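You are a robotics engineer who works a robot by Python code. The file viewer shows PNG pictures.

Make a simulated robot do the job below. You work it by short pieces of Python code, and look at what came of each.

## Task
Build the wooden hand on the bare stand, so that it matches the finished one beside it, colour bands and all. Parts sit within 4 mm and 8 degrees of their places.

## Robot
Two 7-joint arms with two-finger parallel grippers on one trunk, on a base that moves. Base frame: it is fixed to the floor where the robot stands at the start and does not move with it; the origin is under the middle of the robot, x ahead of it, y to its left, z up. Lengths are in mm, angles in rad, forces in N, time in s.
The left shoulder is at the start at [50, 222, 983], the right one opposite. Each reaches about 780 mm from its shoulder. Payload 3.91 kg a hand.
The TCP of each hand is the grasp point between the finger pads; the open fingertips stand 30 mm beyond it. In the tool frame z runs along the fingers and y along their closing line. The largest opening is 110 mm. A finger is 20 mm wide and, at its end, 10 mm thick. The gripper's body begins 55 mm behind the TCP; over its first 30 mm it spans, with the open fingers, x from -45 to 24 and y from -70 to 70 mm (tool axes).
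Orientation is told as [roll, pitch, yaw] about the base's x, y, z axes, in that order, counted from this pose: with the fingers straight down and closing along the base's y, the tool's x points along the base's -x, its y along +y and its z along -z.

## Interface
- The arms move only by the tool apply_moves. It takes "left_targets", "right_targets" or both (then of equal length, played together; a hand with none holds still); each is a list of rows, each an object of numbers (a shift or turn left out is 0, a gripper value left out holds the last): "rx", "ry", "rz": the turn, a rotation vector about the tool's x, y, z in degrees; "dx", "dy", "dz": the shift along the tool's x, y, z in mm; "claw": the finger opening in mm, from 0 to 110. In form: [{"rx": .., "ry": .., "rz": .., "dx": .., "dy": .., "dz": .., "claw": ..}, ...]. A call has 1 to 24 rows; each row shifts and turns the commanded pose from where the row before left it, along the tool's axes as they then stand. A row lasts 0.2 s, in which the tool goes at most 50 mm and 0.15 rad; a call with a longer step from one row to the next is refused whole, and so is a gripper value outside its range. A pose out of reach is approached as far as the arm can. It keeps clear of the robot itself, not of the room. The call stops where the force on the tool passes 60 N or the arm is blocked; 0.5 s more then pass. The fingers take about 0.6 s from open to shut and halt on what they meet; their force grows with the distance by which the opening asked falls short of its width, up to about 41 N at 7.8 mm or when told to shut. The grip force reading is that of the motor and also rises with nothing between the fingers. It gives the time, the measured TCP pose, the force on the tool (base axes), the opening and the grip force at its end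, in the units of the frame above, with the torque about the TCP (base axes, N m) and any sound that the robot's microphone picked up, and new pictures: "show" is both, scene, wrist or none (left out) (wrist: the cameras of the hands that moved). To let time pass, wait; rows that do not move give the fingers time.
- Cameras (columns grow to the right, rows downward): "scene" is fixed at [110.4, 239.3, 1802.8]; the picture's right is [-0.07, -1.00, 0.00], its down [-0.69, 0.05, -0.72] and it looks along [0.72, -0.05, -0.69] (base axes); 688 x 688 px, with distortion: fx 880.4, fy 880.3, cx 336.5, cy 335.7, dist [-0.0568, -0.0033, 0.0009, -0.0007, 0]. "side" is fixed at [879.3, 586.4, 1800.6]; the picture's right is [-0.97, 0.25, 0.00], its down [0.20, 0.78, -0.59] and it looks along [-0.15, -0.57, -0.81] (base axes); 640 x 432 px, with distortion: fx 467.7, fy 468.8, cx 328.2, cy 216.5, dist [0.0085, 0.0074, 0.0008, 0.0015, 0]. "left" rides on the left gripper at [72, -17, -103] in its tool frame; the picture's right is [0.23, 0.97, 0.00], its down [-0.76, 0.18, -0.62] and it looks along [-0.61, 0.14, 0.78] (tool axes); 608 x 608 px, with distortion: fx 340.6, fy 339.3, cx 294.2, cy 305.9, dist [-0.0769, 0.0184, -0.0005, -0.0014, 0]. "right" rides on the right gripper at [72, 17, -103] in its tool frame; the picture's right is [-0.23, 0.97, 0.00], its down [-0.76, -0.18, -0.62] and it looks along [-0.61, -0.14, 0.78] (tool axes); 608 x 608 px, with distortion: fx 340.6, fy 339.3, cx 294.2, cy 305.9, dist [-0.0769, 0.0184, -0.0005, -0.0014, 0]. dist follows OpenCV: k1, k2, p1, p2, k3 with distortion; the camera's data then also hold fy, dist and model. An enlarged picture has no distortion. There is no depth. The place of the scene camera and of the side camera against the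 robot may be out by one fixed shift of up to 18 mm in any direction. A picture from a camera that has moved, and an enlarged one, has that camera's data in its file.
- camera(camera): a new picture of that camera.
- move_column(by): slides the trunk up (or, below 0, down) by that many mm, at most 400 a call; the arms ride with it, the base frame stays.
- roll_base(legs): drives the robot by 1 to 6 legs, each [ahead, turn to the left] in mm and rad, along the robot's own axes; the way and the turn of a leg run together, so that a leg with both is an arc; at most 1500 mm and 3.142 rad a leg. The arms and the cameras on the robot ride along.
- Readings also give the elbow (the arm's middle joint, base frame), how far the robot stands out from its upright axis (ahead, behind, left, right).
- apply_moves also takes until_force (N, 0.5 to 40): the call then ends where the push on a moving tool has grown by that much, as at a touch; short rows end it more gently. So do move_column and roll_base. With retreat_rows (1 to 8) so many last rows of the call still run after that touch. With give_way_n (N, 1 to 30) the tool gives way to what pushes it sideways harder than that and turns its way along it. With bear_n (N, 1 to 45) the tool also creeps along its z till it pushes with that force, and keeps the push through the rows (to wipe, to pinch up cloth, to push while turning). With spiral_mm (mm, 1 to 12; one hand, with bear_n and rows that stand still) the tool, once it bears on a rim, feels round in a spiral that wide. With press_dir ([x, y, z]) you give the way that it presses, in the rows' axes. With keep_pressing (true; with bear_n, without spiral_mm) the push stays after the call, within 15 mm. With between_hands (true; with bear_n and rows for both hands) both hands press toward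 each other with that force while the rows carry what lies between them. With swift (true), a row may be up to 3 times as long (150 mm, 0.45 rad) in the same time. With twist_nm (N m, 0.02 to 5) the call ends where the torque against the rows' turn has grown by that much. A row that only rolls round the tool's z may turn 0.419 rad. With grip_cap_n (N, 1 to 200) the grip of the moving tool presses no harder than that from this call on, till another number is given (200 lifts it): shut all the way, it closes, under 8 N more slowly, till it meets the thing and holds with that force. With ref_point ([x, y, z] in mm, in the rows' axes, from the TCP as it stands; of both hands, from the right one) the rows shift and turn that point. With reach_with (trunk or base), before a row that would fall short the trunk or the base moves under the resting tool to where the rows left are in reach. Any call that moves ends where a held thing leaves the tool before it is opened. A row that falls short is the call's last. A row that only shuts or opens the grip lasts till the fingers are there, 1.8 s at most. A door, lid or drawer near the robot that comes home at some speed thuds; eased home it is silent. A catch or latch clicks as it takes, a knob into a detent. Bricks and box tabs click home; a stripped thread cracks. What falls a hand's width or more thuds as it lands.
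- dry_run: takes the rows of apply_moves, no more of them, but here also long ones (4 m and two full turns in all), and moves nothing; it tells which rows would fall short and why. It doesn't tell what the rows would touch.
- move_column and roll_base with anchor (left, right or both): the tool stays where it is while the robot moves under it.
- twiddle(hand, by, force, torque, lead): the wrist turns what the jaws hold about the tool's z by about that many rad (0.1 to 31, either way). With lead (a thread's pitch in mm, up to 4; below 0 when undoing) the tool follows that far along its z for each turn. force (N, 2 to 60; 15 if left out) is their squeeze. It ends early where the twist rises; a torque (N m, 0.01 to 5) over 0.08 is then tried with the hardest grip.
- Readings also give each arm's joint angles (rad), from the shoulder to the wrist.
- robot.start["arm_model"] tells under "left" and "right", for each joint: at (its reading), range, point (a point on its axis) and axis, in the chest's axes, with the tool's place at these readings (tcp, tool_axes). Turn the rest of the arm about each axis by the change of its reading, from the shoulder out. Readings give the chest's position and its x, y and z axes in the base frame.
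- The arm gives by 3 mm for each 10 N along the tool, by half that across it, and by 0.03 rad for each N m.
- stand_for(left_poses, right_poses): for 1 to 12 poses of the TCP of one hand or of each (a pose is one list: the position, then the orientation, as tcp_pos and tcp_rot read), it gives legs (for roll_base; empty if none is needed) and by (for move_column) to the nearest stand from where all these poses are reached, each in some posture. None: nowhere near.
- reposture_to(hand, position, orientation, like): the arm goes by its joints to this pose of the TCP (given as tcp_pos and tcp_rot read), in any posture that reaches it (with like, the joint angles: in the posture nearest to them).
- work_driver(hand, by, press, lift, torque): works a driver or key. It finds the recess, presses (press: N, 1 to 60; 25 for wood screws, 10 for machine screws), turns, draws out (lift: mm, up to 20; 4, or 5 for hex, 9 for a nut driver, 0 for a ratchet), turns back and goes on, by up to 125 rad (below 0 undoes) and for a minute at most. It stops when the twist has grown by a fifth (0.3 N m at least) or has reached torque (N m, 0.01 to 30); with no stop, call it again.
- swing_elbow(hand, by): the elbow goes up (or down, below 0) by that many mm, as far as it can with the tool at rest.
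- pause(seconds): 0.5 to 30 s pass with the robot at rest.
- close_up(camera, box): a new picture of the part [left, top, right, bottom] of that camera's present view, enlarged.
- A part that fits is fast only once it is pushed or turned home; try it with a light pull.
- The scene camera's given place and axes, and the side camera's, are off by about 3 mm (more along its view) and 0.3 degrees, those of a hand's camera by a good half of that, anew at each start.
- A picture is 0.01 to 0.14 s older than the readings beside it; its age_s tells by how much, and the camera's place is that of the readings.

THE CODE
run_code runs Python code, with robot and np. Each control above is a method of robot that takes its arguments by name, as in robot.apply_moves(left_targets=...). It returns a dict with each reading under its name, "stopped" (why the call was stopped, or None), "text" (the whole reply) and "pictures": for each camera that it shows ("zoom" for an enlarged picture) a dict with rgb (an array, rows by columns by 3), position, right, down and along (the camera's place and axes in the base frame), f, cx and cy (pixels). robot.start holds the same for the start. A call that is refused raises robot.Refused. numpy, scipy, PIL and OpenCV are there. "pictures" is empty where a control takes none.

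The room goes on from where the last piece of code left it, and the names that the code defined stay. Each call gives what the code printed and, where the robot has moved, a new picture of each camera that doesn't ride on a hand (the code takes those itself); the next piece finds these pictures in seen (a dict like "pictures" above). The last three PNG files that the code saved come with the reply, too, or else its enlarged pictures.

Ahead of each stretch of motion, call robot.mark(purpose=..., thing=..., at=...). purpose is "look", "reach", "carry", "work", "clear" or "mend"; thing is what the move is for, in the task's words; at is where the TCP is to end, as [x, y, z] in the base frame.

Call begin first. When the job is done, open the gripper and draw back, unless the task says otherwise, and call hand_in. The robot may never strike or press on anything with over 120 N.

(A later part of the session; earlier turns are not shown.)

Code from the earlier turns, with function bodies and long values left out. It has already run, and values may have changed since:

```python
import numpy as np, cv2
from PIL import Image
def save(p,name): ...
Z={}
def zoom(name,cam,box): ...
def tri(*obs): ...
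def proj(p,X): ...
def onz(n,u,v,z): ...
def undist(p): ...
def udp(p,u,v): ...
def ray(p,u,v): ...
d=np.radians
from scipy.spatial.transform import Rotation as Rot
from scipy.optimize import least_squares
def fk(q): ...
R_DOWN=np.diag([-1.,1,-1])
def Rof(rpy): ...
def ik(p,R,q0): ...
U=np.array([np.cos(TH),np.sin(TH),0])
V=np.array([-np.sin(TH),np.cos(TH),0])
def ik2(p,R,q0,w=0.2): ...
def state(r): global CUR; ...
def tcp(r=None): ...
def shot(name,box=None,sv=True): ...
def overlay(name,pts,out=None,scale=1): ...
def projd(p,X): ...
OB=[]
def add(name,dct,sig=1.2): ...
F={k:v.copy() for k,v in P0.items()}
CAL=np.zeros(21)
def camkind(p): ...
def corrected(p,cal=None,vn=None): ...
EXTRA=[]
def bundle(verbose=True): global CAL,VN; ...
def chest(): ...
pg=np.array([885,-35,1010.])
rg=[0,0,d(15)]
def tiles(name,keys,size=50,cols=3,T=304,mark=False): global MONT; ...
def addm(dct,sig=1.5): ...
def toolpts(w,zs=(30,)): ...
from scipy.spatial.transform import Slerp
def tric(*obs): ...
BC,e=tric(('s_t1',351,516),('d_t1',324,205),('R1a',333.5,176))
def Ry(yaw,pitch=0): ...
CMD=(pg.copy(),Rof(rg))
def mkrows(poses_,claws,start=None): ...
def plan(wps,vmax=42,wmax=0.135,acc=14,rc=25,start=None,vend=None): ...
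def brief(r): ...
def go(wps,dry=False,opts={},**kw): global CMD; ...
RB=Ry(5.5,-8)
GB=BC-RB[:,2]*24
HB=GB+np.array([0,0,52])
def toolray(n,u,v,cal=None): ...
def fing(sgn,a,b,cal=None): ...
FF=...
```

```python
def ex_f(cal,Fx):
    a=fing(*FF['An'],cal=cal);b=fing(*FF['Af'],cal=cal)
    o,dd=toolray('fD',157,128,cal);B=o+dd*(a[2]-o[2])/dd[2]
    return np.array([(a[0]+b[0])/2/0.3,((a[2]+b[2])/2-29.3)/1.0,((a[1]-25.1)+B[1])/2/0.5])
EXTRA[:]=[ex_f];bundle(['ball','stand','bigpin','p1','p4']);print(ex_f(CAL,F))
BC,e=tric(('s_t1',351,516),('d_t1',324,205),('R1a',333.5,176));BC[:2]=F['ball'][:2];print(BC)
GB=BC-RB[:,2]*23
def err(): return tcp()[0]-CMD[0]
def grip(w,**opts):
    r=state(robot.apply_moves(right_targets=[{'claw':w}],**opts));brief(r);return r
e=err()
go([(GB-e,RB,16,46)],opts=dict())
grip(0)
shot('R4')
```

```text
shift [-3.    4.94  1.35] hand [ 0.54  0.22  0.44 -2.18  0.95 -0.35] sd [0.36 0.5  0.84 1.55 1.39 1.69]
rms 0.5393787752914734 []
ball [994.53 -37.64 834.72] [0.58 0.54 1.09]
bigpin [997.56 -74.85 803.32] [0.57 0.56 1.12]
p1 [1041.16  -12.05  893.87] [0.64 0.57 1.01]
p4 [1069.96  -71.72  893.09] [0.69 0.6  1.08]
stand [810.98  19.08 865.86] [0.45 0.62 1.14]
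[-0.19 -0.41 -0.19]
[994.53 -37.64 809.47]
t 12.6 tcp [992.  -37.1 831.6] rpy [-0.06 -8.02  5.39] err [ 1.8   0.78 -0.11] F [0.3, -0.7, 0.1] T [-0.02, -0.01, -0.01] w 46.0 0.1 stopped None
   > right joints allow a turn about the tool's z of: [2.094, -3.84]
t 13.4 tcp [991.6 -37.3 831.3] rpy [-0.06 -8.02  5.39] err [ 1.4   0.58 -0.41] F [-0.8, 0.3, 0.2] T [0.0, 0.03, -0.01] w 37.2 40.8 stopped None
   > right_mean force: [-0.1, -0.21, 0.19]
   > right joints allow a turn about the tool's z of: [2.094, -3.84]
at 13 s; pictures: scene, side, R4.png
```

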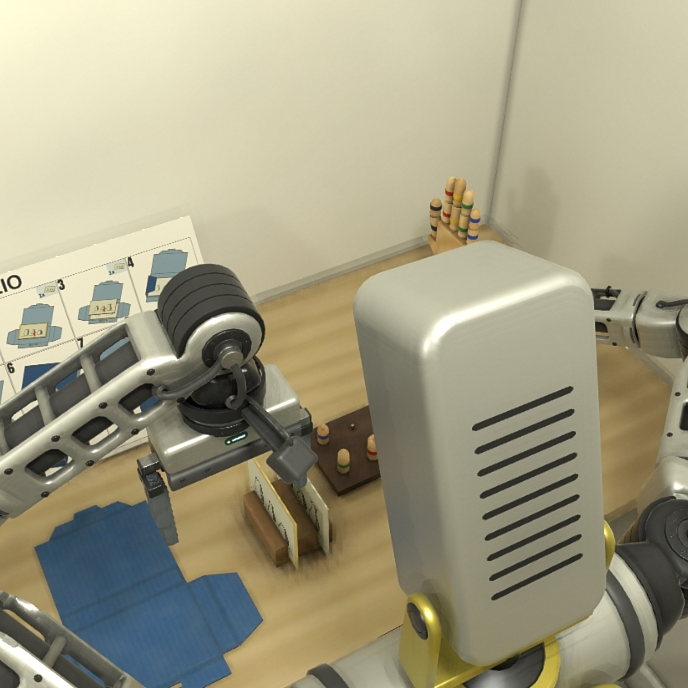

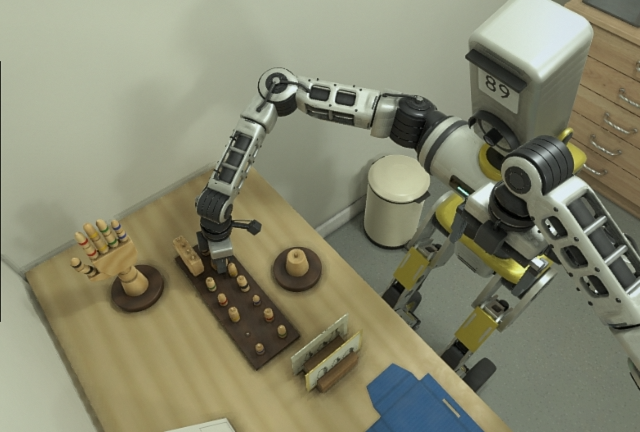

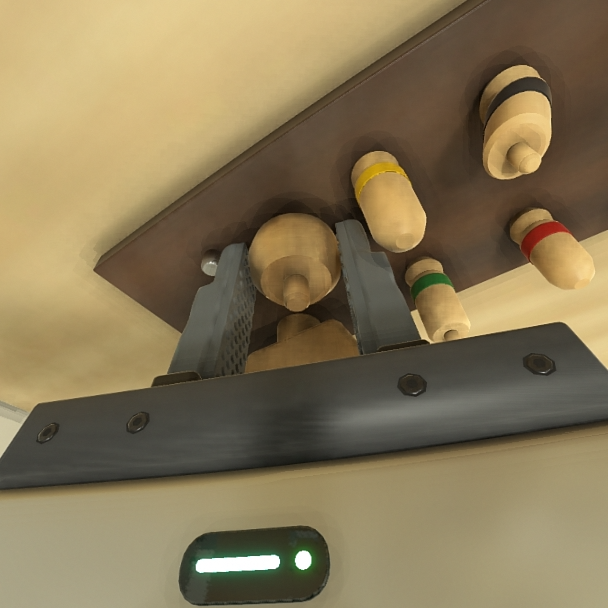

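```python
tiles('R4',['ball','Yt','Kl','Rt'],cols=2,T=400,size=50)
G0=tcp()
robot.mark(purpose='carry',thing='wrist ball',at=[808,19,889])
r=go([(CMD[0]+[0,0,14],RB,6)],opts=dict(until_force=10),vend=6)
```

```text
pred {'ball': (202, 203), 'Yt': (601, 199), 'Kl': (196, 599), 'Rt': (595, 601)}
t 14.5 tcp [990.6 -36.3 845.4] rpy [-0.06 -8.02  5.39] err [ 0.4   1.58 -0.31] F [0.4, 0.4, 0.1] T [0.0, 0.01, -0.03] w 37.2 40.5 stopped None
   > right joints allow a turn about the tool's z of: [2.094, -3.84]
at 15 s; pictures: scene, side, R4_m.png
```

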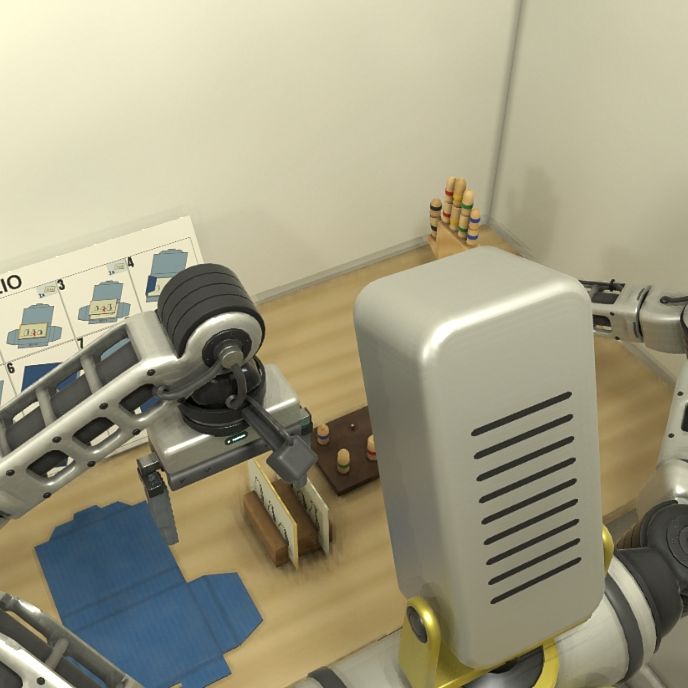

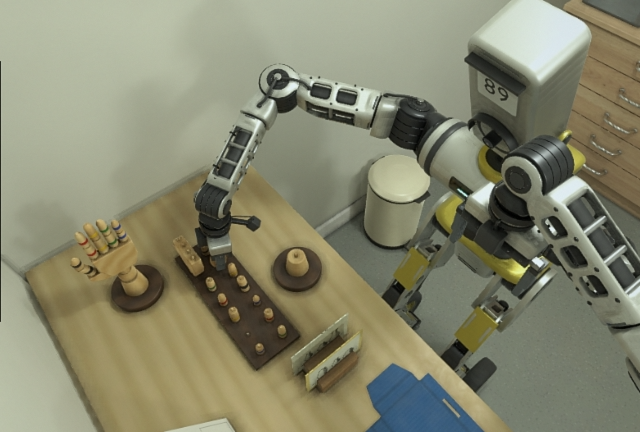

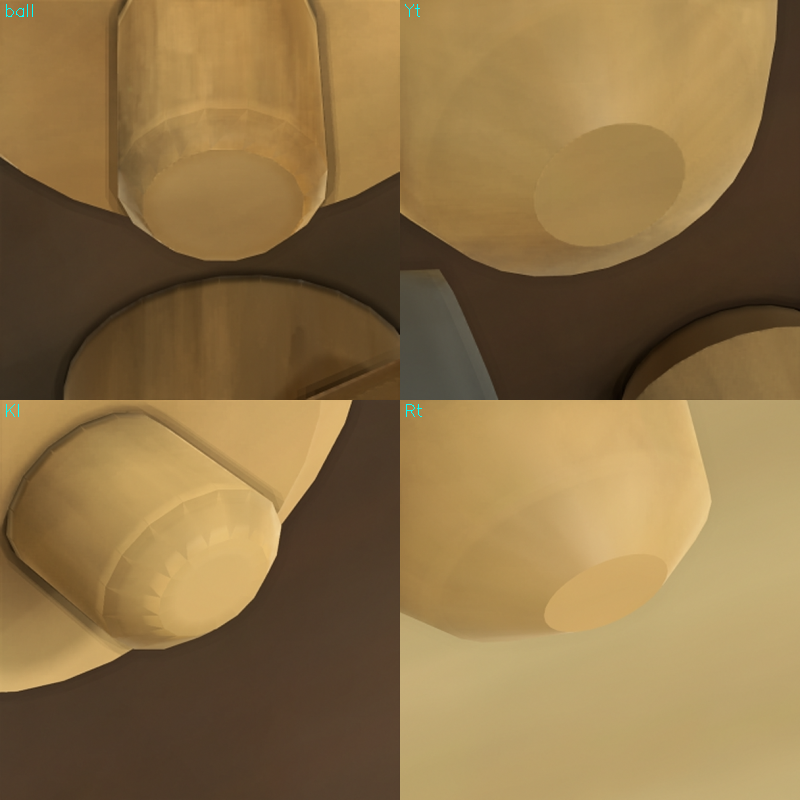

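```python
addm(dict(Yt=(610,185),Kl=(207,594),Rt=(606,593)),3)
bundle(['ball','stand','Yt','Kl','Rt'])
def onzc(n,u,v,z):
    o,dd=ray(corrected(Z[n]),u,v);return o+dd*(z-o[2])/dd[2]
bt=onzc('R4_ball',222,205,F['ball'][2]);print('ball top in grip',bt,bt-F['ball'])
ZT=tric(('s_t3',260,637),('d_t2',627,360),('R1c',527,82))[0][2];print('tray top',ZT)
HOLD=G0[1].T@(np.array([bt[0],bt[1],ZT])-G0[0]);print('foot in tool',HOLD)
def tcp_for(foot,R): return np.asarray(foot,float)-R@HOLD
H=tcp_for(F['stand']+[0,0,30],RB);print(H)
go([(CMD[0]+[-4,0,62],RB),(H+[30,-9,8],RB),(H,RB)],rc=35)
shot('R5',sv=False);overlay('R5',F)
tiles('R5',['stand',('ballg',tcp()[0]+tcp()[1]@G0[1].T@(bt-G0[0]))],cols=2,T=400,size=50)
```

```text
shift [-3.18  5.04  1.72] hand [ 0.51  0.13  0.39 -2.98  1.31 -0.37] sd [0.36 0.5  0.84 1.4  1.23 1.69]
rms 0.5377858908253548 []
Kl [948.82  32.52 838.26] [0.45 0.56 0.96]
Rt [997.32  68.56 838.79] [0.53 0.6  0.94]
Yt [964.9   -1.7  843.36] [0.49 0.52 0.98]
ball [994.48 -37.44 834.52] [0.57 0.51 1.05]
stand [810.85  19.32 865.74] [0.43 0.6  1.09]
ball top in grip [995.02 -36.76 834.52] [0.54 0.67 0.  ]
tray top 795.9558496063241
foot in tool [ 1.52  0.25 35.48]
[807.45  18.74 931.08]
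t 16.7 tcp [806.8  18.8 930.1] rpy [-0.06 -8.14  5.39] err [-0.65  0.06 -0.98] F [0.4, -0.9, -0.2] T [-0.02, 0.0, -0.01] w 37.2 40.3 stopped None
   > right joints allow a turn about the tool's z of: [1.396, -4.363]
pred {'stand': (201, 200)}
at 17 s; pictures: scene, side, R5_o.png, R5_m.png
```

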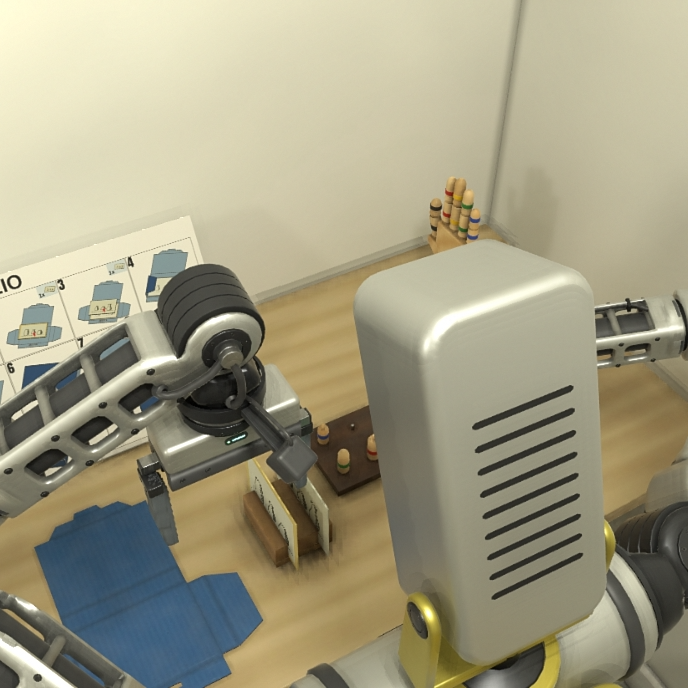

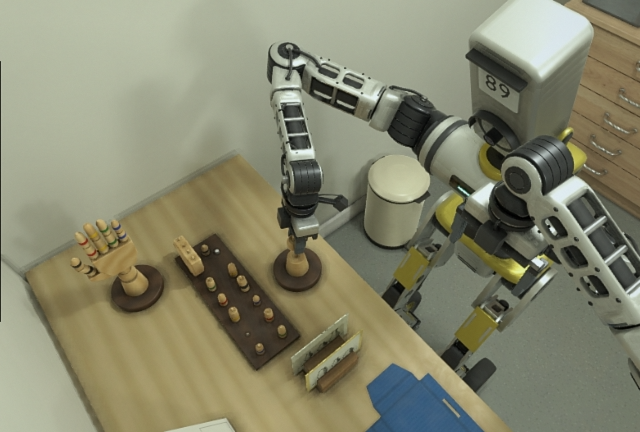

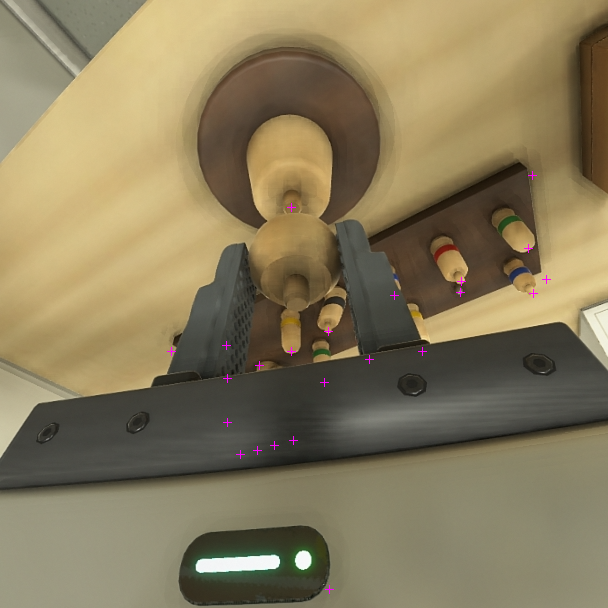

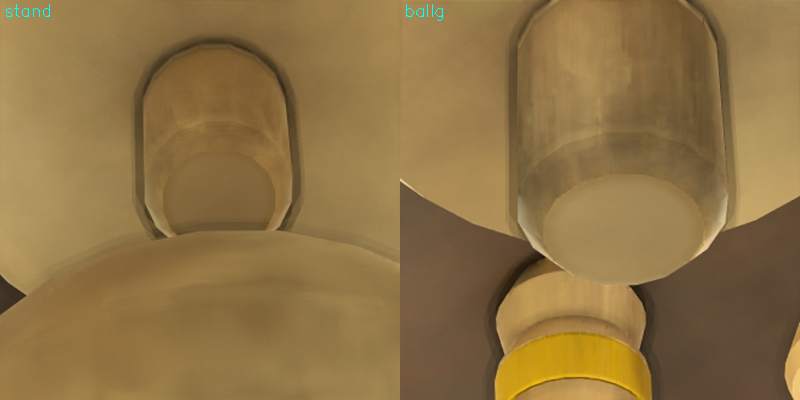

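```python
t,R=tcp()
o1,d1=toolray('R4_ball',222,205);o2,d2=toolray('R5_ballg',223,229)
zt=(G0[1].T@(bt-G0[0]))[2]
print(o1+d1*(zt-o1[2])/d1[2],o2+d2*(zt-o2[2])/d2[2])
pg_=onzc('R5_stand',219,199,F['stand'][2]);print('peg',pg_,pg_-F['stand'])
e=err();e[2]=0
T1=tcp_for(pg_+[0,0,3],R)-e
print(T1)
```

```text
[-3.87  0.21 -2.71] [-6.03  0.72 -2.71]
peg [810.97  20.53 865.74] [0.12 1.21 0.  ]
[808.14  19.93 904.07]
at 17 s; pictures: none, as the robot has not moved
```

```python
p=shot('R5z',[238,205,352,319],False)
t,R=tcp()
def circ(c,ax,r,n=40):
    ax=np.asarray(ax,float)/np.linalg.norm(ax);a=np.cross(ax,[1,0.1,0]);a/=np.linalg.norm(a);b=np.cross(ax,a)
    return [c+r*(np.cos(x)*a+np.sin(x)*b) for x in np.linspace(0,2*np.pi,n,endpoint=False)]
def dots(name,pts,out,col=(255,0,255),scale=1):
    p=corrected(Z[name]);im=p['rgb'].copy()
    if scale!=1: im=cv2.resize(im,None,fx=scale,fy=scale,interpolation=cv2.INTER_CUBIC)
    for X in pts:
        q=(projd(p,X)+.5)*scale-.5
        if np.abs(q).max()<5000: cv2.circle(im,(int(q[0]*16),int(q[1]*16)),14,col,-1,cv2.LINE_AA,4)
    Image.fromarray(im).save(out+'.png')
save(p,'R5z.png')
a=Z['R4']['rgb'][195:325,230:360];b=Z['R5']['rgb'][195:325,230:360]
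Image.fromarray(cv2.resize(np.hstack([a,b]),None,fx=4,fy=4,interpolation=cv2.INTER_CUBIC)).save('cmp.png')
zoom('d_5','side',[270,215,330,290])
```

```text
at 17 s; pictures: R5z.png, cmp.png, d_5.png
```

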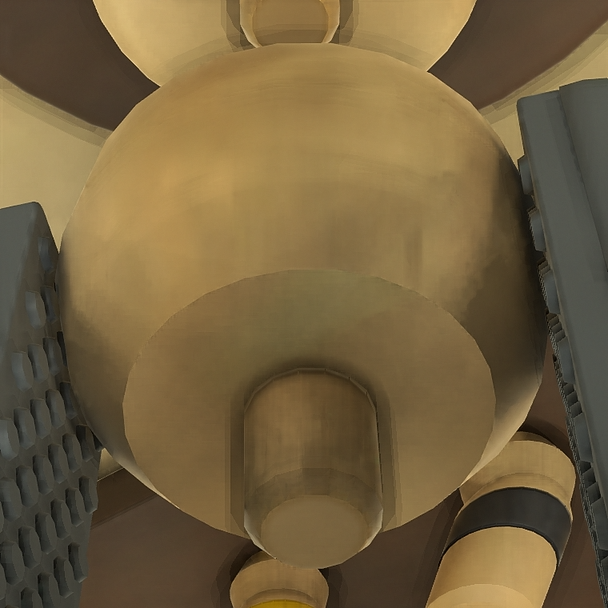

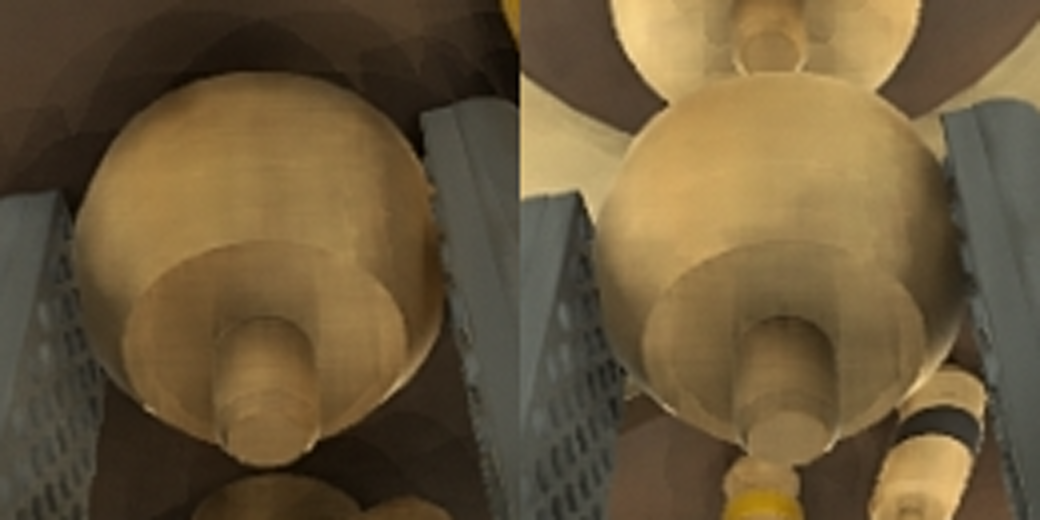

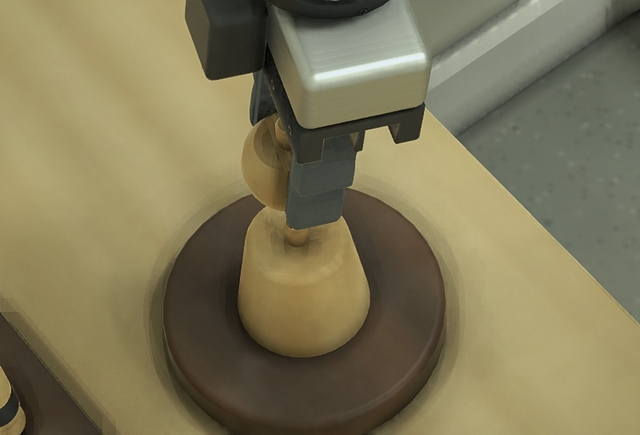

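```python
r=robot.camera(camera='right');print(r.keys());print(r['text'])
for n in ['R1','R1a','R2','R2_stand','R2_p3','fA','fB','R3','R3_ball','R3_Rt','fC','fD','R4','R4_ball','R4_Rt','R5','R5_stand','R5_ballg','R5z']:
    p=Z[n];t,R=p['tcp'];Rc_=np.stack([p['right'],p['down'],p['along']],1)
    print(n,R.T@(p['position']-t),np.round(Rot.from_matrix(R.T@Rc_).as_rotvec()*1000,1),p['age_s'],p['position'])
```

```text
dict_keys(['stopped', 'text', 'taken', 'pictures'])
taken
R1 [  71.75   17.48 -102.89] [-479.3 -601.  1723. ] 0.037 [ 785.9 -191.2 1268.3]
R1a [  71.75   17.48 -102.89] [-479.3 -601.  1723. ] 0.037 [ 785.9 -191.2 1268.3]
R2 [  72.49   17.23 -103.59] [-479.8 -604.2 1723.6] 0.034 [ 812.4  -37.5 1112.7]
R2_stand [  72.49   17.23 -103.59] [-479.8 -604.2 1723.6] 0.034 [ 812.4  -37.5 1112.7]
R2_p3 [  72.49   17.23 -103.59] [-479.8 -604.2 1723.6] 0.034 [ 812.4  -37.5 1112.7]
fA [  72.49   17.23 -103.59] [-479.8 -604.2 1723.6] 0.034 [ 812.4  -37.5 1112.7]
fB [  72.49   17.23 -103.59] [-479.8 -604.2 1723.6] 0.034 [ 812.4  -37.5 1112.7]
R3 [  71.81   16.46 -102.05] [-477.7 -604.8 1723.7] 0.055 [906.9 -30.5 978.2]
R3_ball [  71.81   16.46 -102.05] [-477.7 -604.8 1723.7] 0.055 [906.9 -30.5 978.2]
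R3_Rt [  71.81   16.46 -102.05] [-477.7 -604.8 1723.7] 0.055 [906.9 -30.5 978.2]
fC [  71.81   16.46 -102.05] [-477.7 -604.8 1723.7] 0.055 [906.9 -30.5 978.2]
fD [  71.81   16.46 -102.05] [-477.7 -604.8 1723.7] 0.055 [906.9 -30.5 978.2]
R4 [  72.77   16.79 -103.48] [-477.3 -602.  1723.4] 0.04 [903.9 -28.6 923.6]
R4_ball [  72.77   16.79 -103.48] [-477.3 -602.  1723.4] 0.04 [903.9 -28.6 923.6]
R4_Rt [  72.77   16.79 -103.48] [-477.3 -602.  1723.4] 0.04 [903.9 -28.6 923.6]
R5 [  71.22   17.48 -104.75] [-475.2 -600.7 1724.2] 0.043 [ 720.2   28.3 1023.7]
R5_stand [  71.22   17.48 -104.75] [-475.2 -600.7 1724.2] 0.043 [ 720.2   28.3 1023.7]
R5_ballg [  71.22   17.48 -104.75] [-475.2 -600.7 1724.2] 0.043 [ 720.2   28.3 1023.7]
R5z [  71.22   17.48 -104.75] [-475.2 -600.7 1724.2] 0.043 [ 720.2   28.3 1023.7]
at 17 s; pictures: none, as the robot has not moved
```

```python
CM=np.array([72,17,-103.]);al=np.array([-72,-17,93.]);al/=np.linalg.norm(al);rt=np.array([-17,72,0.]);rt/=np.linalg.norm(rt)
RM=np.stack([rt,np.cross(al,rt),al],1);print(Rot.from_matrix(RM).as_rotvec()*1000)
def tool_from_pic(p):
    Rc_=Rot.from_matrix(np.stack([p['right'],p['down'],p['along']],1)).as_matrix();R=Rc_@RM.T
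    return p['position']-R@CM,R
for n,p in Z.items():
    if 'tcp' in p: p['tcp']=tool_from_pic(p)
def shot(name,box=None,sv=True):
    r=robot.camera(camera='right') if box is None else robot.close_up(camera='right',box=[int(b) for b in box])
    p=r['pictures']['right' if box is None else 'zoom'];p['tcp']=tool_from_pic(p);Z[name]=p
    if sv: save(p,name+'.png')
    return p
def now(): return shot('_now',sv=False)['tcp']
def err(): return now()[0]-CMD[0]
for k,v in FF.items(): print(k,fing(*v,cal=np.zeros(21)))
OB.append(('stand','R5_stand',219,199,3))
bundle(['ball','stand','Yt','Kl','Rt']);print(ex_f(CAL,F));print({k:np.round(v,2) for k,v in VN.items()})
o1,d1=toolray('R4_ball',222,205);o2,d2=toolray('R5_ballg',223,229)
print(o1+d1*(zt-o1[2])/d1[2],o2+d2*(zt-o2[2])/d2[2])
print(now()[0],tcp()[0],CMD[0])
```

```text
[-477.09 -602.85 1726.23]
An [10.17 -0.77 26.74]
Af [-9.1  -0.6  26.23]
As1 [ 7.88 -0.13 21.97]
As6 [  8.04   0.06 -20.09]
Astep [ 10.65 -14.29  -2.85]
Aseam [10.82 -3.68 25.84]
Bn [10.18  1.04 26.24]
Bstep [10.26 14.83 -2.88]
Bseam [10.37  4.3  25.96]
shift [-1.65  5.87  0.3 ] hand [-0.76 -0.48  1.48 -3.04  1.27  1.44] sd [0.34 0.5  0.83 1.34 1.22 1.44]
rms 0.5413576699660527 []
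Kl [950.47  32.2  837.21] [0.42 0.54 0.92]
Rt [999.05  68.16 837.81] [0.5  0.57 0.9 ]
Yt [966.53  -2.1  842.28] [0.47 0.51 0.94]
ball [996.01 -37.89 833.51] [0.55 0.51 1.03]
stand [812.51  19.39 864.46] [0.4  0.53 0.92]
[-0.08 -0.98 -0.07]
{(np.float64(807.1), np.float64(19.4), np.float64(931.8)): array([-0.04, -0.19, -0.01, -0.73,  0.16, -0.43]), (np.float64(858.4), np.float64(-175.6), np.float64(1165.4)): array([-0.04,  0.02,  0.05, -0.24, -0.06, -0.54]), (np.float64(886.0), np.float64(-34.9), np.float64(1009.5)): array([ 0.13,  0.08, -0.07,  1.12, -0.01,  0.01]), (np.float64(990.8), np.float64(-37.4), np.float64(831.7)): array([ 0.05, -0.06,  0.04, -0.17, -0.17, -0.2 ]), (np.float64(993.8), np.float64(-38.7), np.float64(886.3)): array([-0.1 ,  0.14, -0.02,  0.38,  0.33,  0.85])}
[-4.66 -0.25 -2.71] [-4.65 -0.2  -2.71]
[807.09  19.44 931.75] [806.8  18.8 930.1] [807.45  18.74 931.08]
at 17 s; pictures: none, as the robot has not moved
```

```python
G0=Z['R4_ball']['tcp']
bt=onzc('R4_ball',222,205,F['ball'][2]);ZT=tric(('s_t3',260,637),('d_t2',627,360),('R1c',527,82))[0][2]
HOLD=G0[1].T@(np.array([bt[0],bt[1],ZT])-G0[0]);print(ZT,bt-F['ball'],HOLD)
pg_=onzc('R5_stand',219,199,F['stand'][2]);print('peg',pg_,pg_-F['stand'])
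t,R=now();e=err()
T1=tcp_for(pg_+[0,0,3],R)-e
go([(T1,RB,14)],vend=5)
t,R=now();print('foot - peg',t+R@HOLD-pg_)
```

```text
794.8497464956756 [0.57 0.5  0.  ] [-0.56 -0.47 37.26]
peg [812.63  19.92 864.46] [0.12 0.53 0.  ]
t 17.8 tcp [808.   19.4 902.8] rpy [-0.06 -8.02  5.39] err [ 0.77  0.2  -0.81] F [-0.4, 0.4, -0.7] T [0.01, 0.01, 0.01] w 37.2 40.3 stopped None
   > right joints allow a turn about the tool's z of: [1.396, -4.363]
foot - peg [-0.26 -1.04  1.8 ]
at 18 s; pictures: scene, side
```

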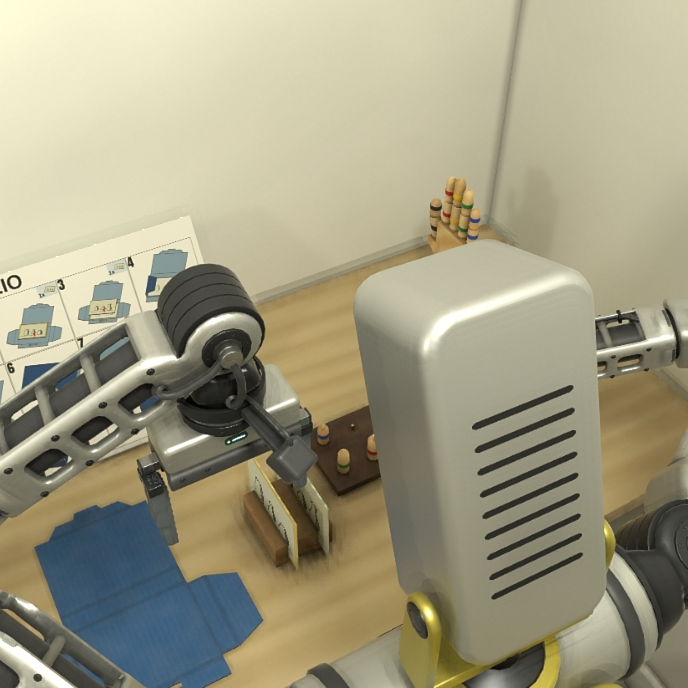

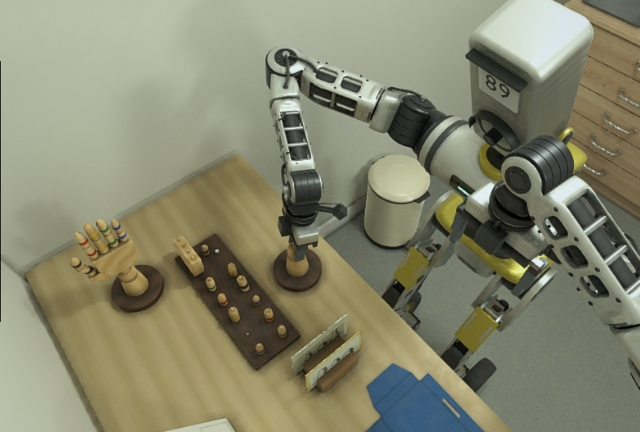

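```python
print(now()[0],CMD[0])
r=go([(CMD[0]+[0.25,0.8,-1],RB,4),(CMD[0]+[0.25,0.8,-17],RB,3)],opts=dict(until_force=6),rc=0.3)
t,R=now();print('foot - peg',t+R@HOLD-pg_)
shot('R6z',[200,130,390,320]);zoom('d_6','side',[270,225,330,290])
```

```text
[806.64  18.79 903.08] [807.23  19.2  903.61]
t 19.0 tcp [807.6  19.  898.8] rpy [-0.17 -7.73  5.5 ] err [0. 0. 0.] F [0.2, -2.6, -1.2] T [-0.1, 0.01, -0.03] w 37.2 40.4 stopped stopped in row 4 (right hand): the force on the tool changed by as much as was asked; the commanded pose now lies on the row's line, as far along as the tool got
   > right joints allow a turn about the tool's z of: [1.396, -4.538]
   > stopped in row 4 (right hand): the force on the tool changed by as much as was asked; the commanded pose now lies on the row's line, as far along as the tool got
foot - peg [ 1.42 -0.62 -1.95]
at 19 s; pictures: scene, side, R6z.png, d_6.png
```

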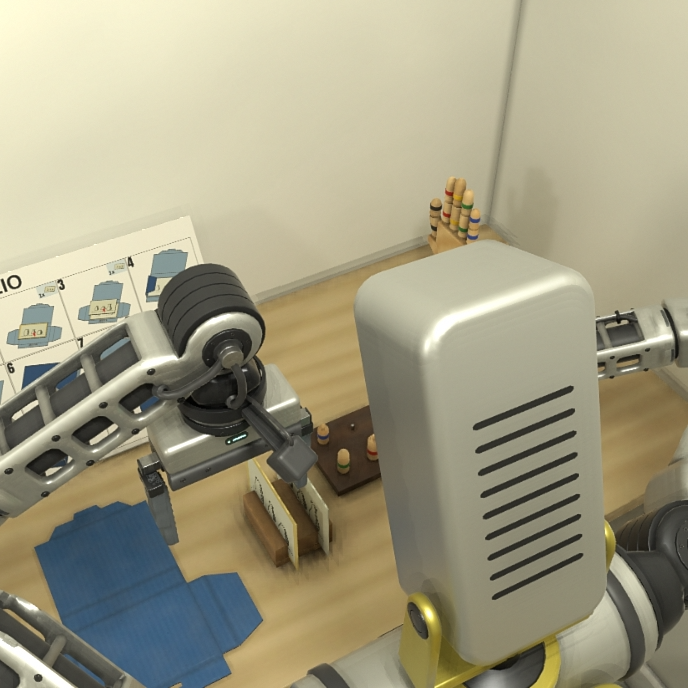

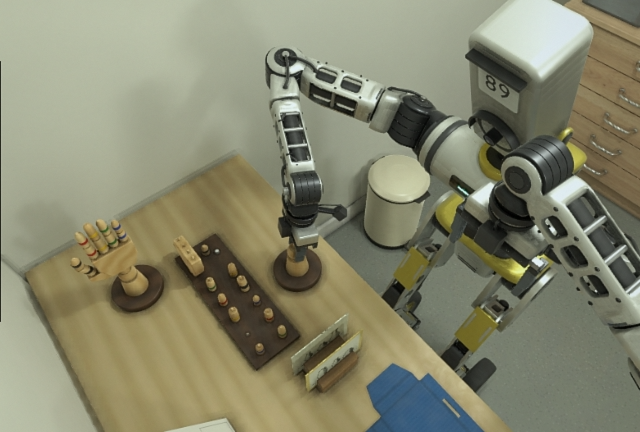

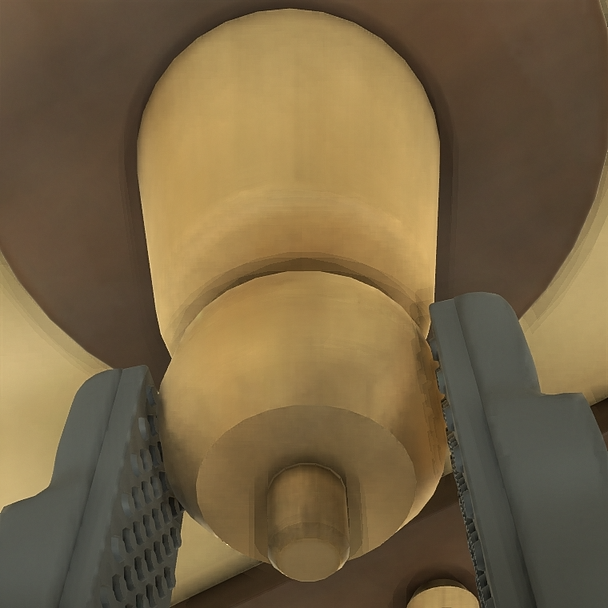

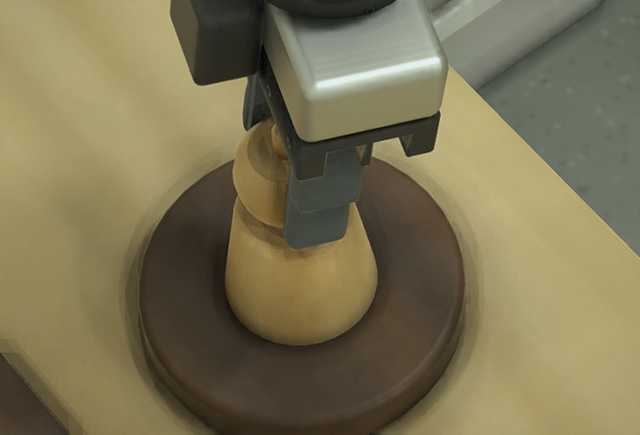

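```python
def press(n,rows=5,**o):
    global CMD
    R=now()[1]
    r=state(robot.apply_moves(right_targets=[{} for _ in range(rows)] if not isinstance(rows,list) else rows,bear_n=n,press_dir=[float(a) for a in R.T@np.array([0,0,-1.])],**o))
    CMD=(now()[0],CMD[1]);brief(r);return r
CMD=(CMD[0],RB)
robot.mark(purpose='work',thing='wrist ball',at=[807,19,889])
press(18,rows=[{'dy':-0.3},{'dy':0},{'dy':0},{'dy':0},{'dy':0}])
t,R=now();print('foot - peg',t+R@HOLD-pg_)
shot('R7z',[200,130,390,320]);zoom('d_7','side',[270,225,330,290])
```

```text
t 20.2 tcp [807.   18.7 888.9] rpy [-0.63 -8.19  5.44] err [-0.25 -0.57 -0.34] F [-1.1, -8.3, 16.8] T [-0.3, 0.03, 0.03] w 37.2 40.5 stopped None
   > right_mean force: [0.09, -5.04, 7.81]
   > right joints allow a turn about the tool's z of: [1.396, -4.538]
   > heard: snap
foot - peg [  0.6   -0.89 -12.  ]
at 20 s; pictures: scene, side, R7z.png, d_7.png
```

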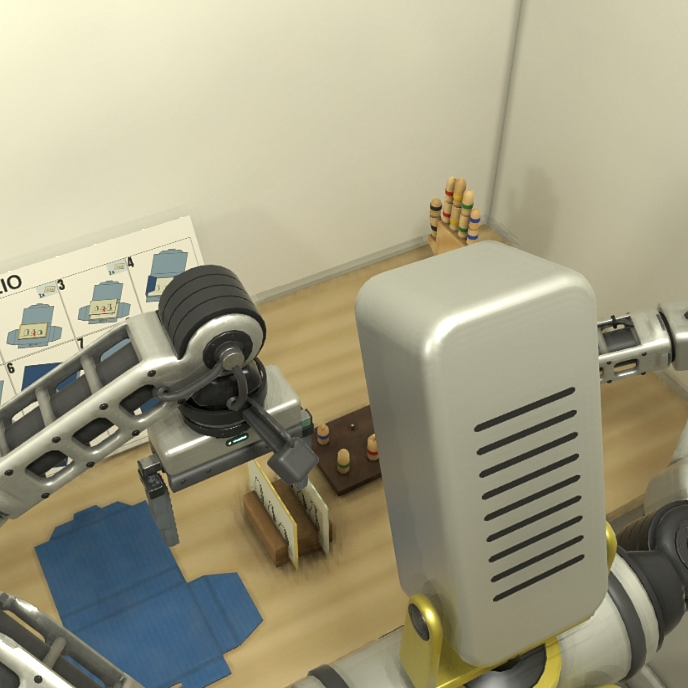

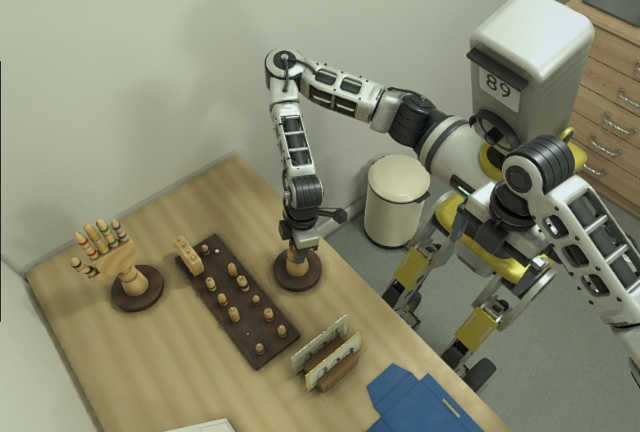

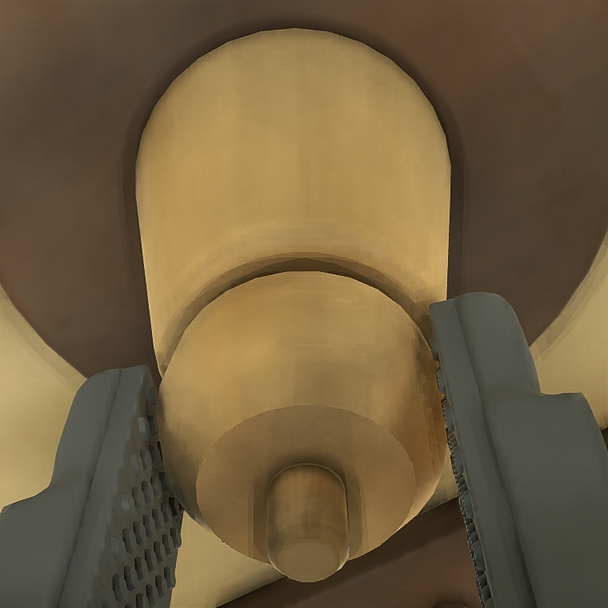

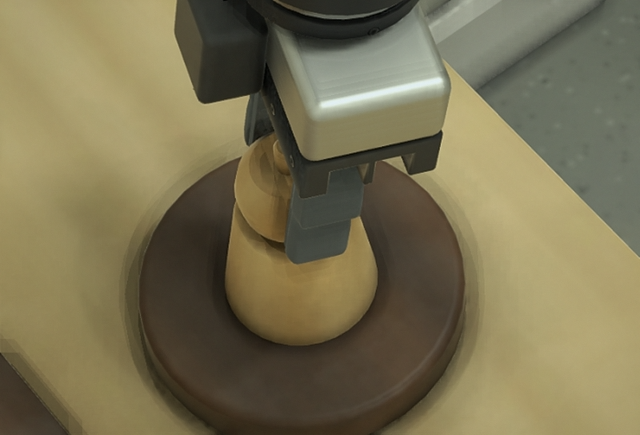

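```python
SEAT={}
SEAT['ball']=t+R@HOLD;print(SEAT)
NK=[('R4_ball',[(64,397),(72,360),(100,322),(150,290),(230,276),(300,284),(360,308),(398,345)]),('R1a',[(222,298),(252,287),(280,295)]),('s_t1',[(287,405),(320,416),(350,410)]),('R2_ball',[(53,255),(64,235),(109,221),(154,232)])]
def nf(x):
    return np.array([np.linalg.norm(onzc(n,u,v,x[3])[:2]-x[:2])-x[2] for n,l in NK for u,v in l]+[(x[3]-ZT)/3])
s=least_squares(nf,[1055,-42,12,ZT]);print(s.x,s.fun)
pp=np.array([F[k] for k in ('p1','p2','p3','p4')]);pc=pp.mean(0);dv=pp[3]-pp[0];dv[2]=0;dv/=np.linalg.norm(dv);nv=np.array([-dv[1],dv[0],0])
print(pc,np.degrees(np.arctan2(dv[1],dv[0])),[(round((F[k]-pc)@dv,2),round((F[k]-pc)@nv,2),round((F[k]-pc)[2],2)) for k in ('p1','p2','p3','p4','pT')])
nk=np.r_[s.x[:2],ZT];print('neck',(nk-pc)@dv,(nk-pc)@nv)
# model: tips against the wrist ball
mb=tric(('s_m2',315,358),('d_m2',282,173));print(mb)
MM={k:tric(('s_hand2',)+a,('d_m1',)+b)[0] for k,a,b in [('K',(228,184),(143,281)),('R',(328,48),(164,126)),('Y',(384,56),(216,73)),('G',(431,127),(291,51)),('B',(474,246),(379,55))]}
for k in MM: print(k,(MM[k]-mb[0])@U,(MM[k]-mb[0])@V,MM[k][2])
```

```text
{'ball': array([813.23,  19.03, 852.46])}
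[1056.39  -42.55   12.63  794.81] [-0.05 -0.05  0.12  0.38  0.09 -0.15 -0.12 -0.06 -0.22 -0.67  0.13  0.   -0.17 -0.21 -0.02  0.6   0.01  0.39 -0.01]
[1056.99  -42.24  892.3 ] -64.36338427403506 [(np.float64(-33.1), np.float64(0.04), np.float64(0.39)), (np.float64(-10.85), np.float64(0.11), np.float64(-0.18)), (np.float64(10.78), np.float64(-0.19), np.float64(0.19)), (np.float64(33.17), np.float64(0.04), np.float64(-0.41)), (np.float64(55.85), np.float64(-1.65), np.float64(-41.95))]
neck 0.010841771702103273 -0.6771112620441521
(array([1197.55,  -26.74,  861.38]), array([0.45, 0.45]))
K 66.65165656286887 -1.5233173376816476 991.5980911864904
R 31.553333625368424 -1.234907044675677 1053.0420025139776
Y 9.455390191655656 -0.9016213653295606 1063.4813856468322
G -13.006011456162694 0.4918374073247787 1056.9096364013963
B -35.110729141655405 1.4213837388441466 1036.017011309618
at 20 s; pictures: none, as the robot has not moved
```

```python
def go(wps,dry=False,opts={},pre=[],post=[],**kw):
    global CMD
    ps,cs=plan(wps,**kw);rows=list(pre)+mkrows(ps,cs)+list(post)
    if dry:
        print(len(rows),robot.dry_run(right_targets=rows[:24])['text'][:600]);return
    assert len(rows)<=24,len(rows)
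    r=state(robot.apply_moves(right_targets=rows,**opts))
    CMD=ps[-1] if r['stopped'] is None else (now()[0],ps[-1][1])
    brief(r);return r
def brief(r):
    t,R=now()
    print('t',r['time_s'],'tcp',t,'rpy',Rot.from_matrix(R@R_DOWN).as_euler('xyz',degrees=True),'err',t-CMD[0],'F',r['right_wrist_force'],'T',r['right_ft_torque'],'w',r['right_grip_width'],r['right_grip_force'],'stopped',r['stopped'])
    for l in r['text'].split('\n'):
        if not l.startswith(('time_s','left_','right_tcp','right_wrist_force:','right_ft','right_grip','right_joint','right joints','right_elbow','trunk','robot x','stands','chest','stopped in')): print('   >',l)
RP=Ry(-64.4)
GP=np.array([pc[0]-0.3,pc[1]-0.15,874.]);HP=GP+[0,0,62]
wp=[(CMD[0]+[0,0,55],RB),(HP+[-45,8,22],Ry(-56),None,44),(HP,RP)]
go(wp,dry=True,rc=30)
robot.mark(purpose='clear',thing='wrist ball',at=list(wp[0][0]))
grip(50)
shot('R8z',[200,130,390,320]);tiles('R8',[('ballS',SEAT['ball']+[0,0,38.7])],size=50,T=400)
robot.mark(purpose='reach',thing='palm',at=list(GP))
go(wp,rc=30)
shot('R9',sv=False);overlay('R9',F)
```

```text
14 every row is in reach
t 21.6 tcp [807.22  19.02 889.32] rpy [-0.55 -8.29  5.68] err [-0.02 -0.25  0.08] F [0.5, 0.0, 0.4] T [0.0, -0.02, 0.01] w 50.0 0.3 stopped None
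   > right_mean force: [-0.01, 0.0, -0.11]
pred {}
t 24.8 tcp [1058.41  -41.77  927.76] rpy [  0.06  -0.06 -64.17] err [ 1.72  0.62 -8.24] F [0.0, 0.5, 0.8] T [-0.01, 0.01, -0.01] w 44.0 0.1 stopped None
at 25 s; pictures: scene, side, R8z.png, R8_m.png, R9_o.png
```

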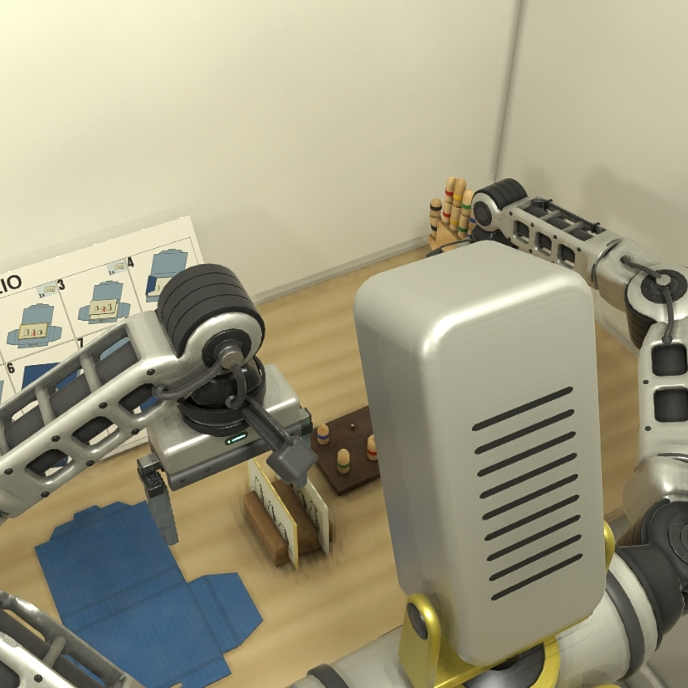

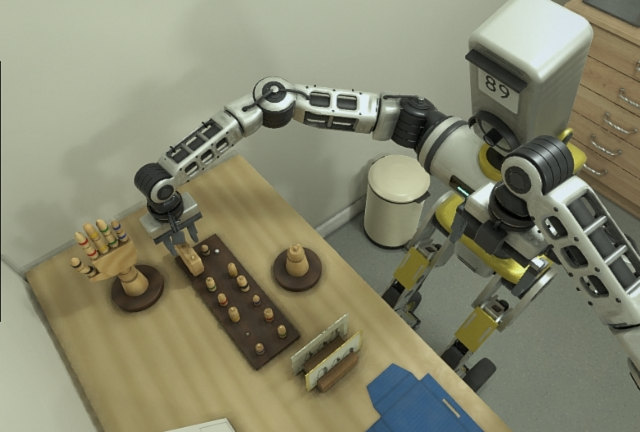

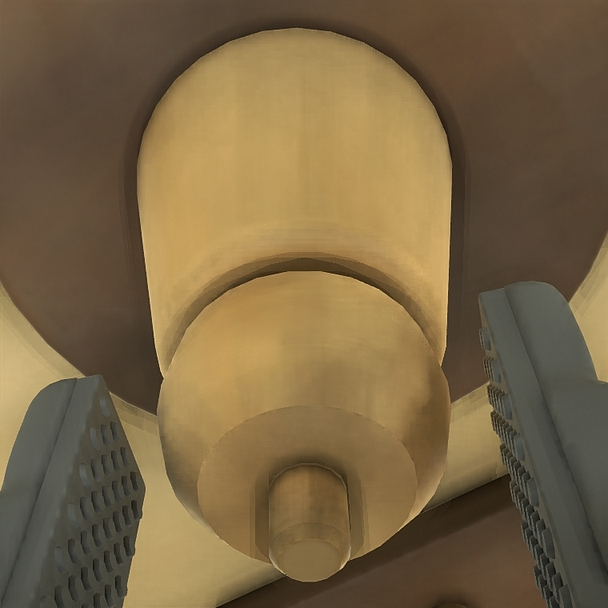

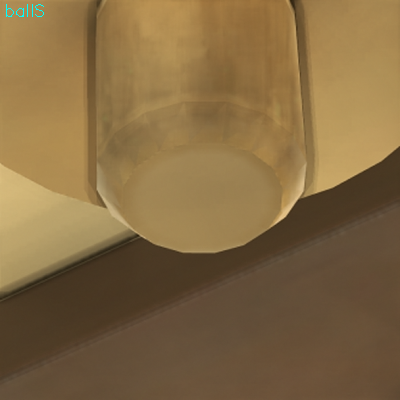

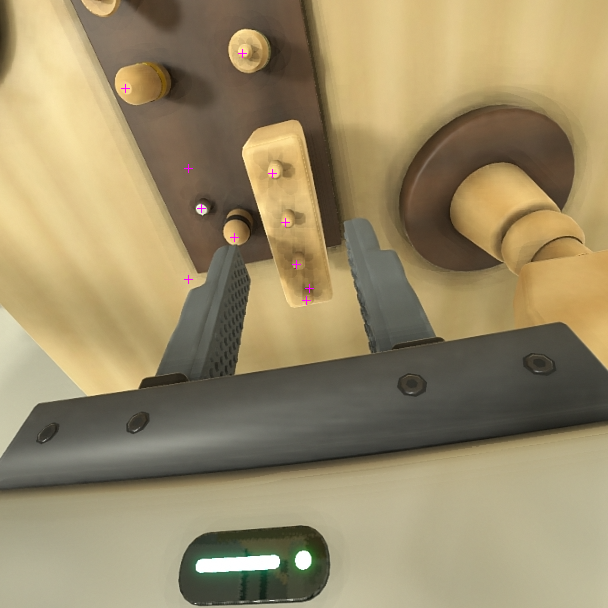

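```python
print(CUR['text'])
F['ballS']=SEAT['ball']+[0,0,38.7];print(onzc('R8_ballS',203,199,F['ballS'][2]),F['ballS'])
tiles('R9',['p1','p2','p3','p4','Kt','bigpin','Yt','Gl'],cols=4,T=256,size=44)
```

```text
time_s: 24.8
left_tcp_pos: [557.7, 301.2, 1200.8]
left_tcp_rot: [0.001, -0.001, 0.443]
left_wrist_force: [0.2, -0.9, 0.2]
left_ft_torque: [-0.02, 0.02, -0.01]
left_grip_width: 110.0
left_grip_force: 0.0
left_joint angles: [2.169, 0.595, -1.145, 1.932, -0.757, 2.007, -1.499]
left_elbow: [452.0, 531.5, 1255.3]
right_tcp_pos: [1057.3, -41.5, 926.8]
right_tcp_rot: [0.002, 0.0, -1.124]
right_wrist_force: [0.0, 0.5, 0.8]
right_ft_torque: [-0.01, 0.01, -0.01]
right_grip_width: 44.0
right_grip_force: 0.1
right_joint angles: [1.813, 0.764, -2.047, 0.932, 1.895, -1.435, 1.669]
right_elbow: [803.0, -172.8, 1151.5]
right joints allow a turn about the tool's z of: [1.396, -4.538]
trunk travel left (down, up): [-347.0, 136.0]
robot x, y, heading: [377.5, 86.1, 0.443]
stands out: [616.0, 293.0, 442.0, 484.0]
chest position: [378.7, 85.2, 1104.3]
chest axes: [[0.904, 0.4275, -0.0001], [-0.4275, 0.904, 0.0], [0.0001, 0.0, 1.0]]
[813.19  19.26 891.16] [813.23  19.03 891.16]
pred {'p1': (129, 126), 'p2': (385, 127), 'p3': (639, 127), 'p4': (897, 126), 'Kt': (131, 386), 'bigpin': (385, 382), 'Yt': (642, 387), 'Gl': (899, 387)}
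at 25 s; pictures: R9_m.png
```

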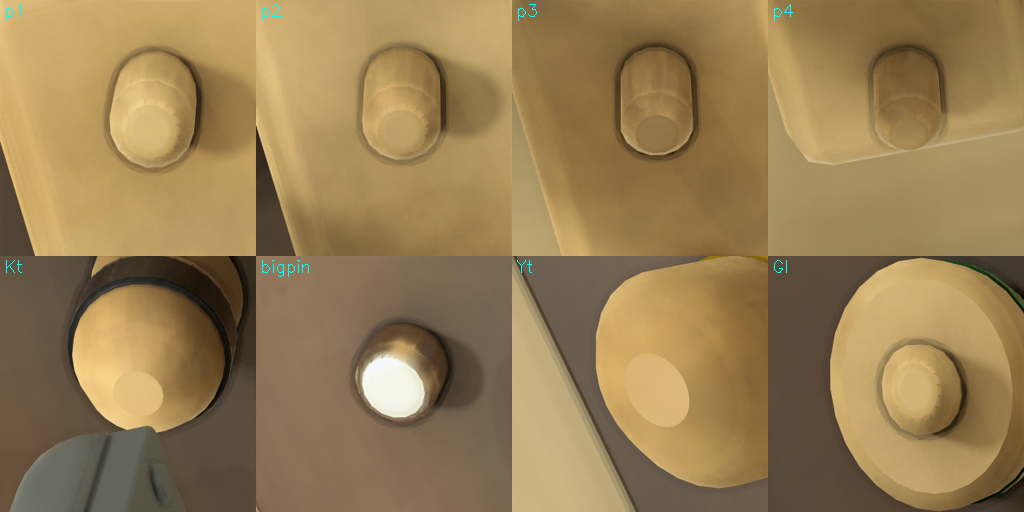

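```python
addm(dict(p1=(147,131),p2=(401,132),p3=(657,134),p4=(909,133),Kt=(138,393),bigpin=(393,388),Yt=(657,390),Gl=(915,386)),1.8)
bundle();print(ex_f(CAL,F));print([np.round(v,2) for k,v in VN.items()])
pp=np.array([F[k] for k in ('p1','p2','p3','p4')]);pc=pp.mean(0);dv=pp[3]-pp[0];dv[2]=0;dv/=np.linalg.norm(dv);nv=np.array([-dv[1],dv[0],0])
ZT=tric(('s_t3',260,637),('d_t2',627,360),('R1c',527,82))[0][2]
s=least_squares(nf,[1055,-42,12,ZT]);nk=np.r_[s.x[:2],ZT];print(s.x,'neck',(nk-pc)@dv,(nk-pc)@nv)
print(pc,np.degrees(np.arctan2(dv[1],dv[0])),[(round((F[k]-pc)@dv,2),round((F[k]-pc)@nv,2),round((F[k]-pc)[2],2)) for k in ('p1','p2','p3','p4','pT')])
```

```text
shift [-1.69  7.    0.77] hand [-0.95 -0.97  1.9  -2.57  0.9   1.3 ] sd [0.31 0.33 0.81 1.23 1.08 1.41]
rms 0.5591463928373056 []
Bl [936.04 203.48 833.99] [0.55 0.58 0.99]
Bt [924.34  88.08 829.56] [0.45 0.46 0.97]
Gl [1021.19   23.18  845.33] [0.32 0.33 0.84]
Gt [882.11 177.94 838.51] [0.47 0.55 0.96]
Kl [950.99  31.78 836.75] [0.33 0.37 0.88]
Kt [1026.42  -80.56  825.68] [0.31 0.31 0.89]
Rl [903.2  132.77 842.87] [0.44 0.49 0.94]
Rt [999.64  67.8  837.35] [0.4  0.4  0.87]
Yl [978.65 113.09 848.95] [0.7  0.55 1.19]
Yt [967.18  -2.51 841.66] [0.29 0.3  0.84]
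ball [996.58 -38.37 833.17] [0.43 0.3  0.98]
bigpin [999.36 -75.61 802.11] [0.3 0.3 0.9]
p1 [1043.38  -12.8   892.3 ] [0.29 0.31 0.84]
p2 [1053.07  -32.86  891.81] [0.29 0.33 0.88]
p3 [1062.39  -52.58  892.08] [0.3  0.32 0.85]
p4 [1071.92  -72.62  891.81] [0.31 0.37 0.87]
pT [1080.16  -93.8   850.27] [0.96 0.43 1.42]
pin [957.8  158.61 802.34] [0.74 0.59 1.29]
stand [813.01  18.92 863.9 ] [0.32 0.37 0.88]
[-0.88 -0.62 -1.15]
[array([-0.03, -0.16, -0.01, -0.63,  0.15, -0.37]), array([-0.06, -0.02,  0.1 , -0.3 , -0.12, -0.43]), array([ 0.12,  0.09, -0.02,  1.09, -0.29,  0.1 ]), array([ 0.12, -0.06,  0.08, -0.12, -0.39, -0.33]), array([-0.03,  0.17,  0.07,  0.36, -0.09,  1.03]), array([-0.12, -0.03, -0.22,  0.44,  0.38, -0.2 ])]
[1057.11  -43.07   12.63  794.21] neck 0.07038011471386492 -0.6702203647043649
[1057.69  -42.72  892.  ] -64.49823543243701 [(np.float64(-33.17), np.float64(-0.03), np.float64(0.3)), (np.float64(-10.88), np.float64(0.07), np.float64(-0.19)), (np.float64(10.93), np.float64(-0.0), np.float64(0.08)), (np.float64(33.12), np.float64(-0.03), np.float64(-0.19)), (np.float64(55.78), np.float64(-1.71), np.float64(-41.73))]
at 25 s; pictures: none, as the robot has not moved
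```

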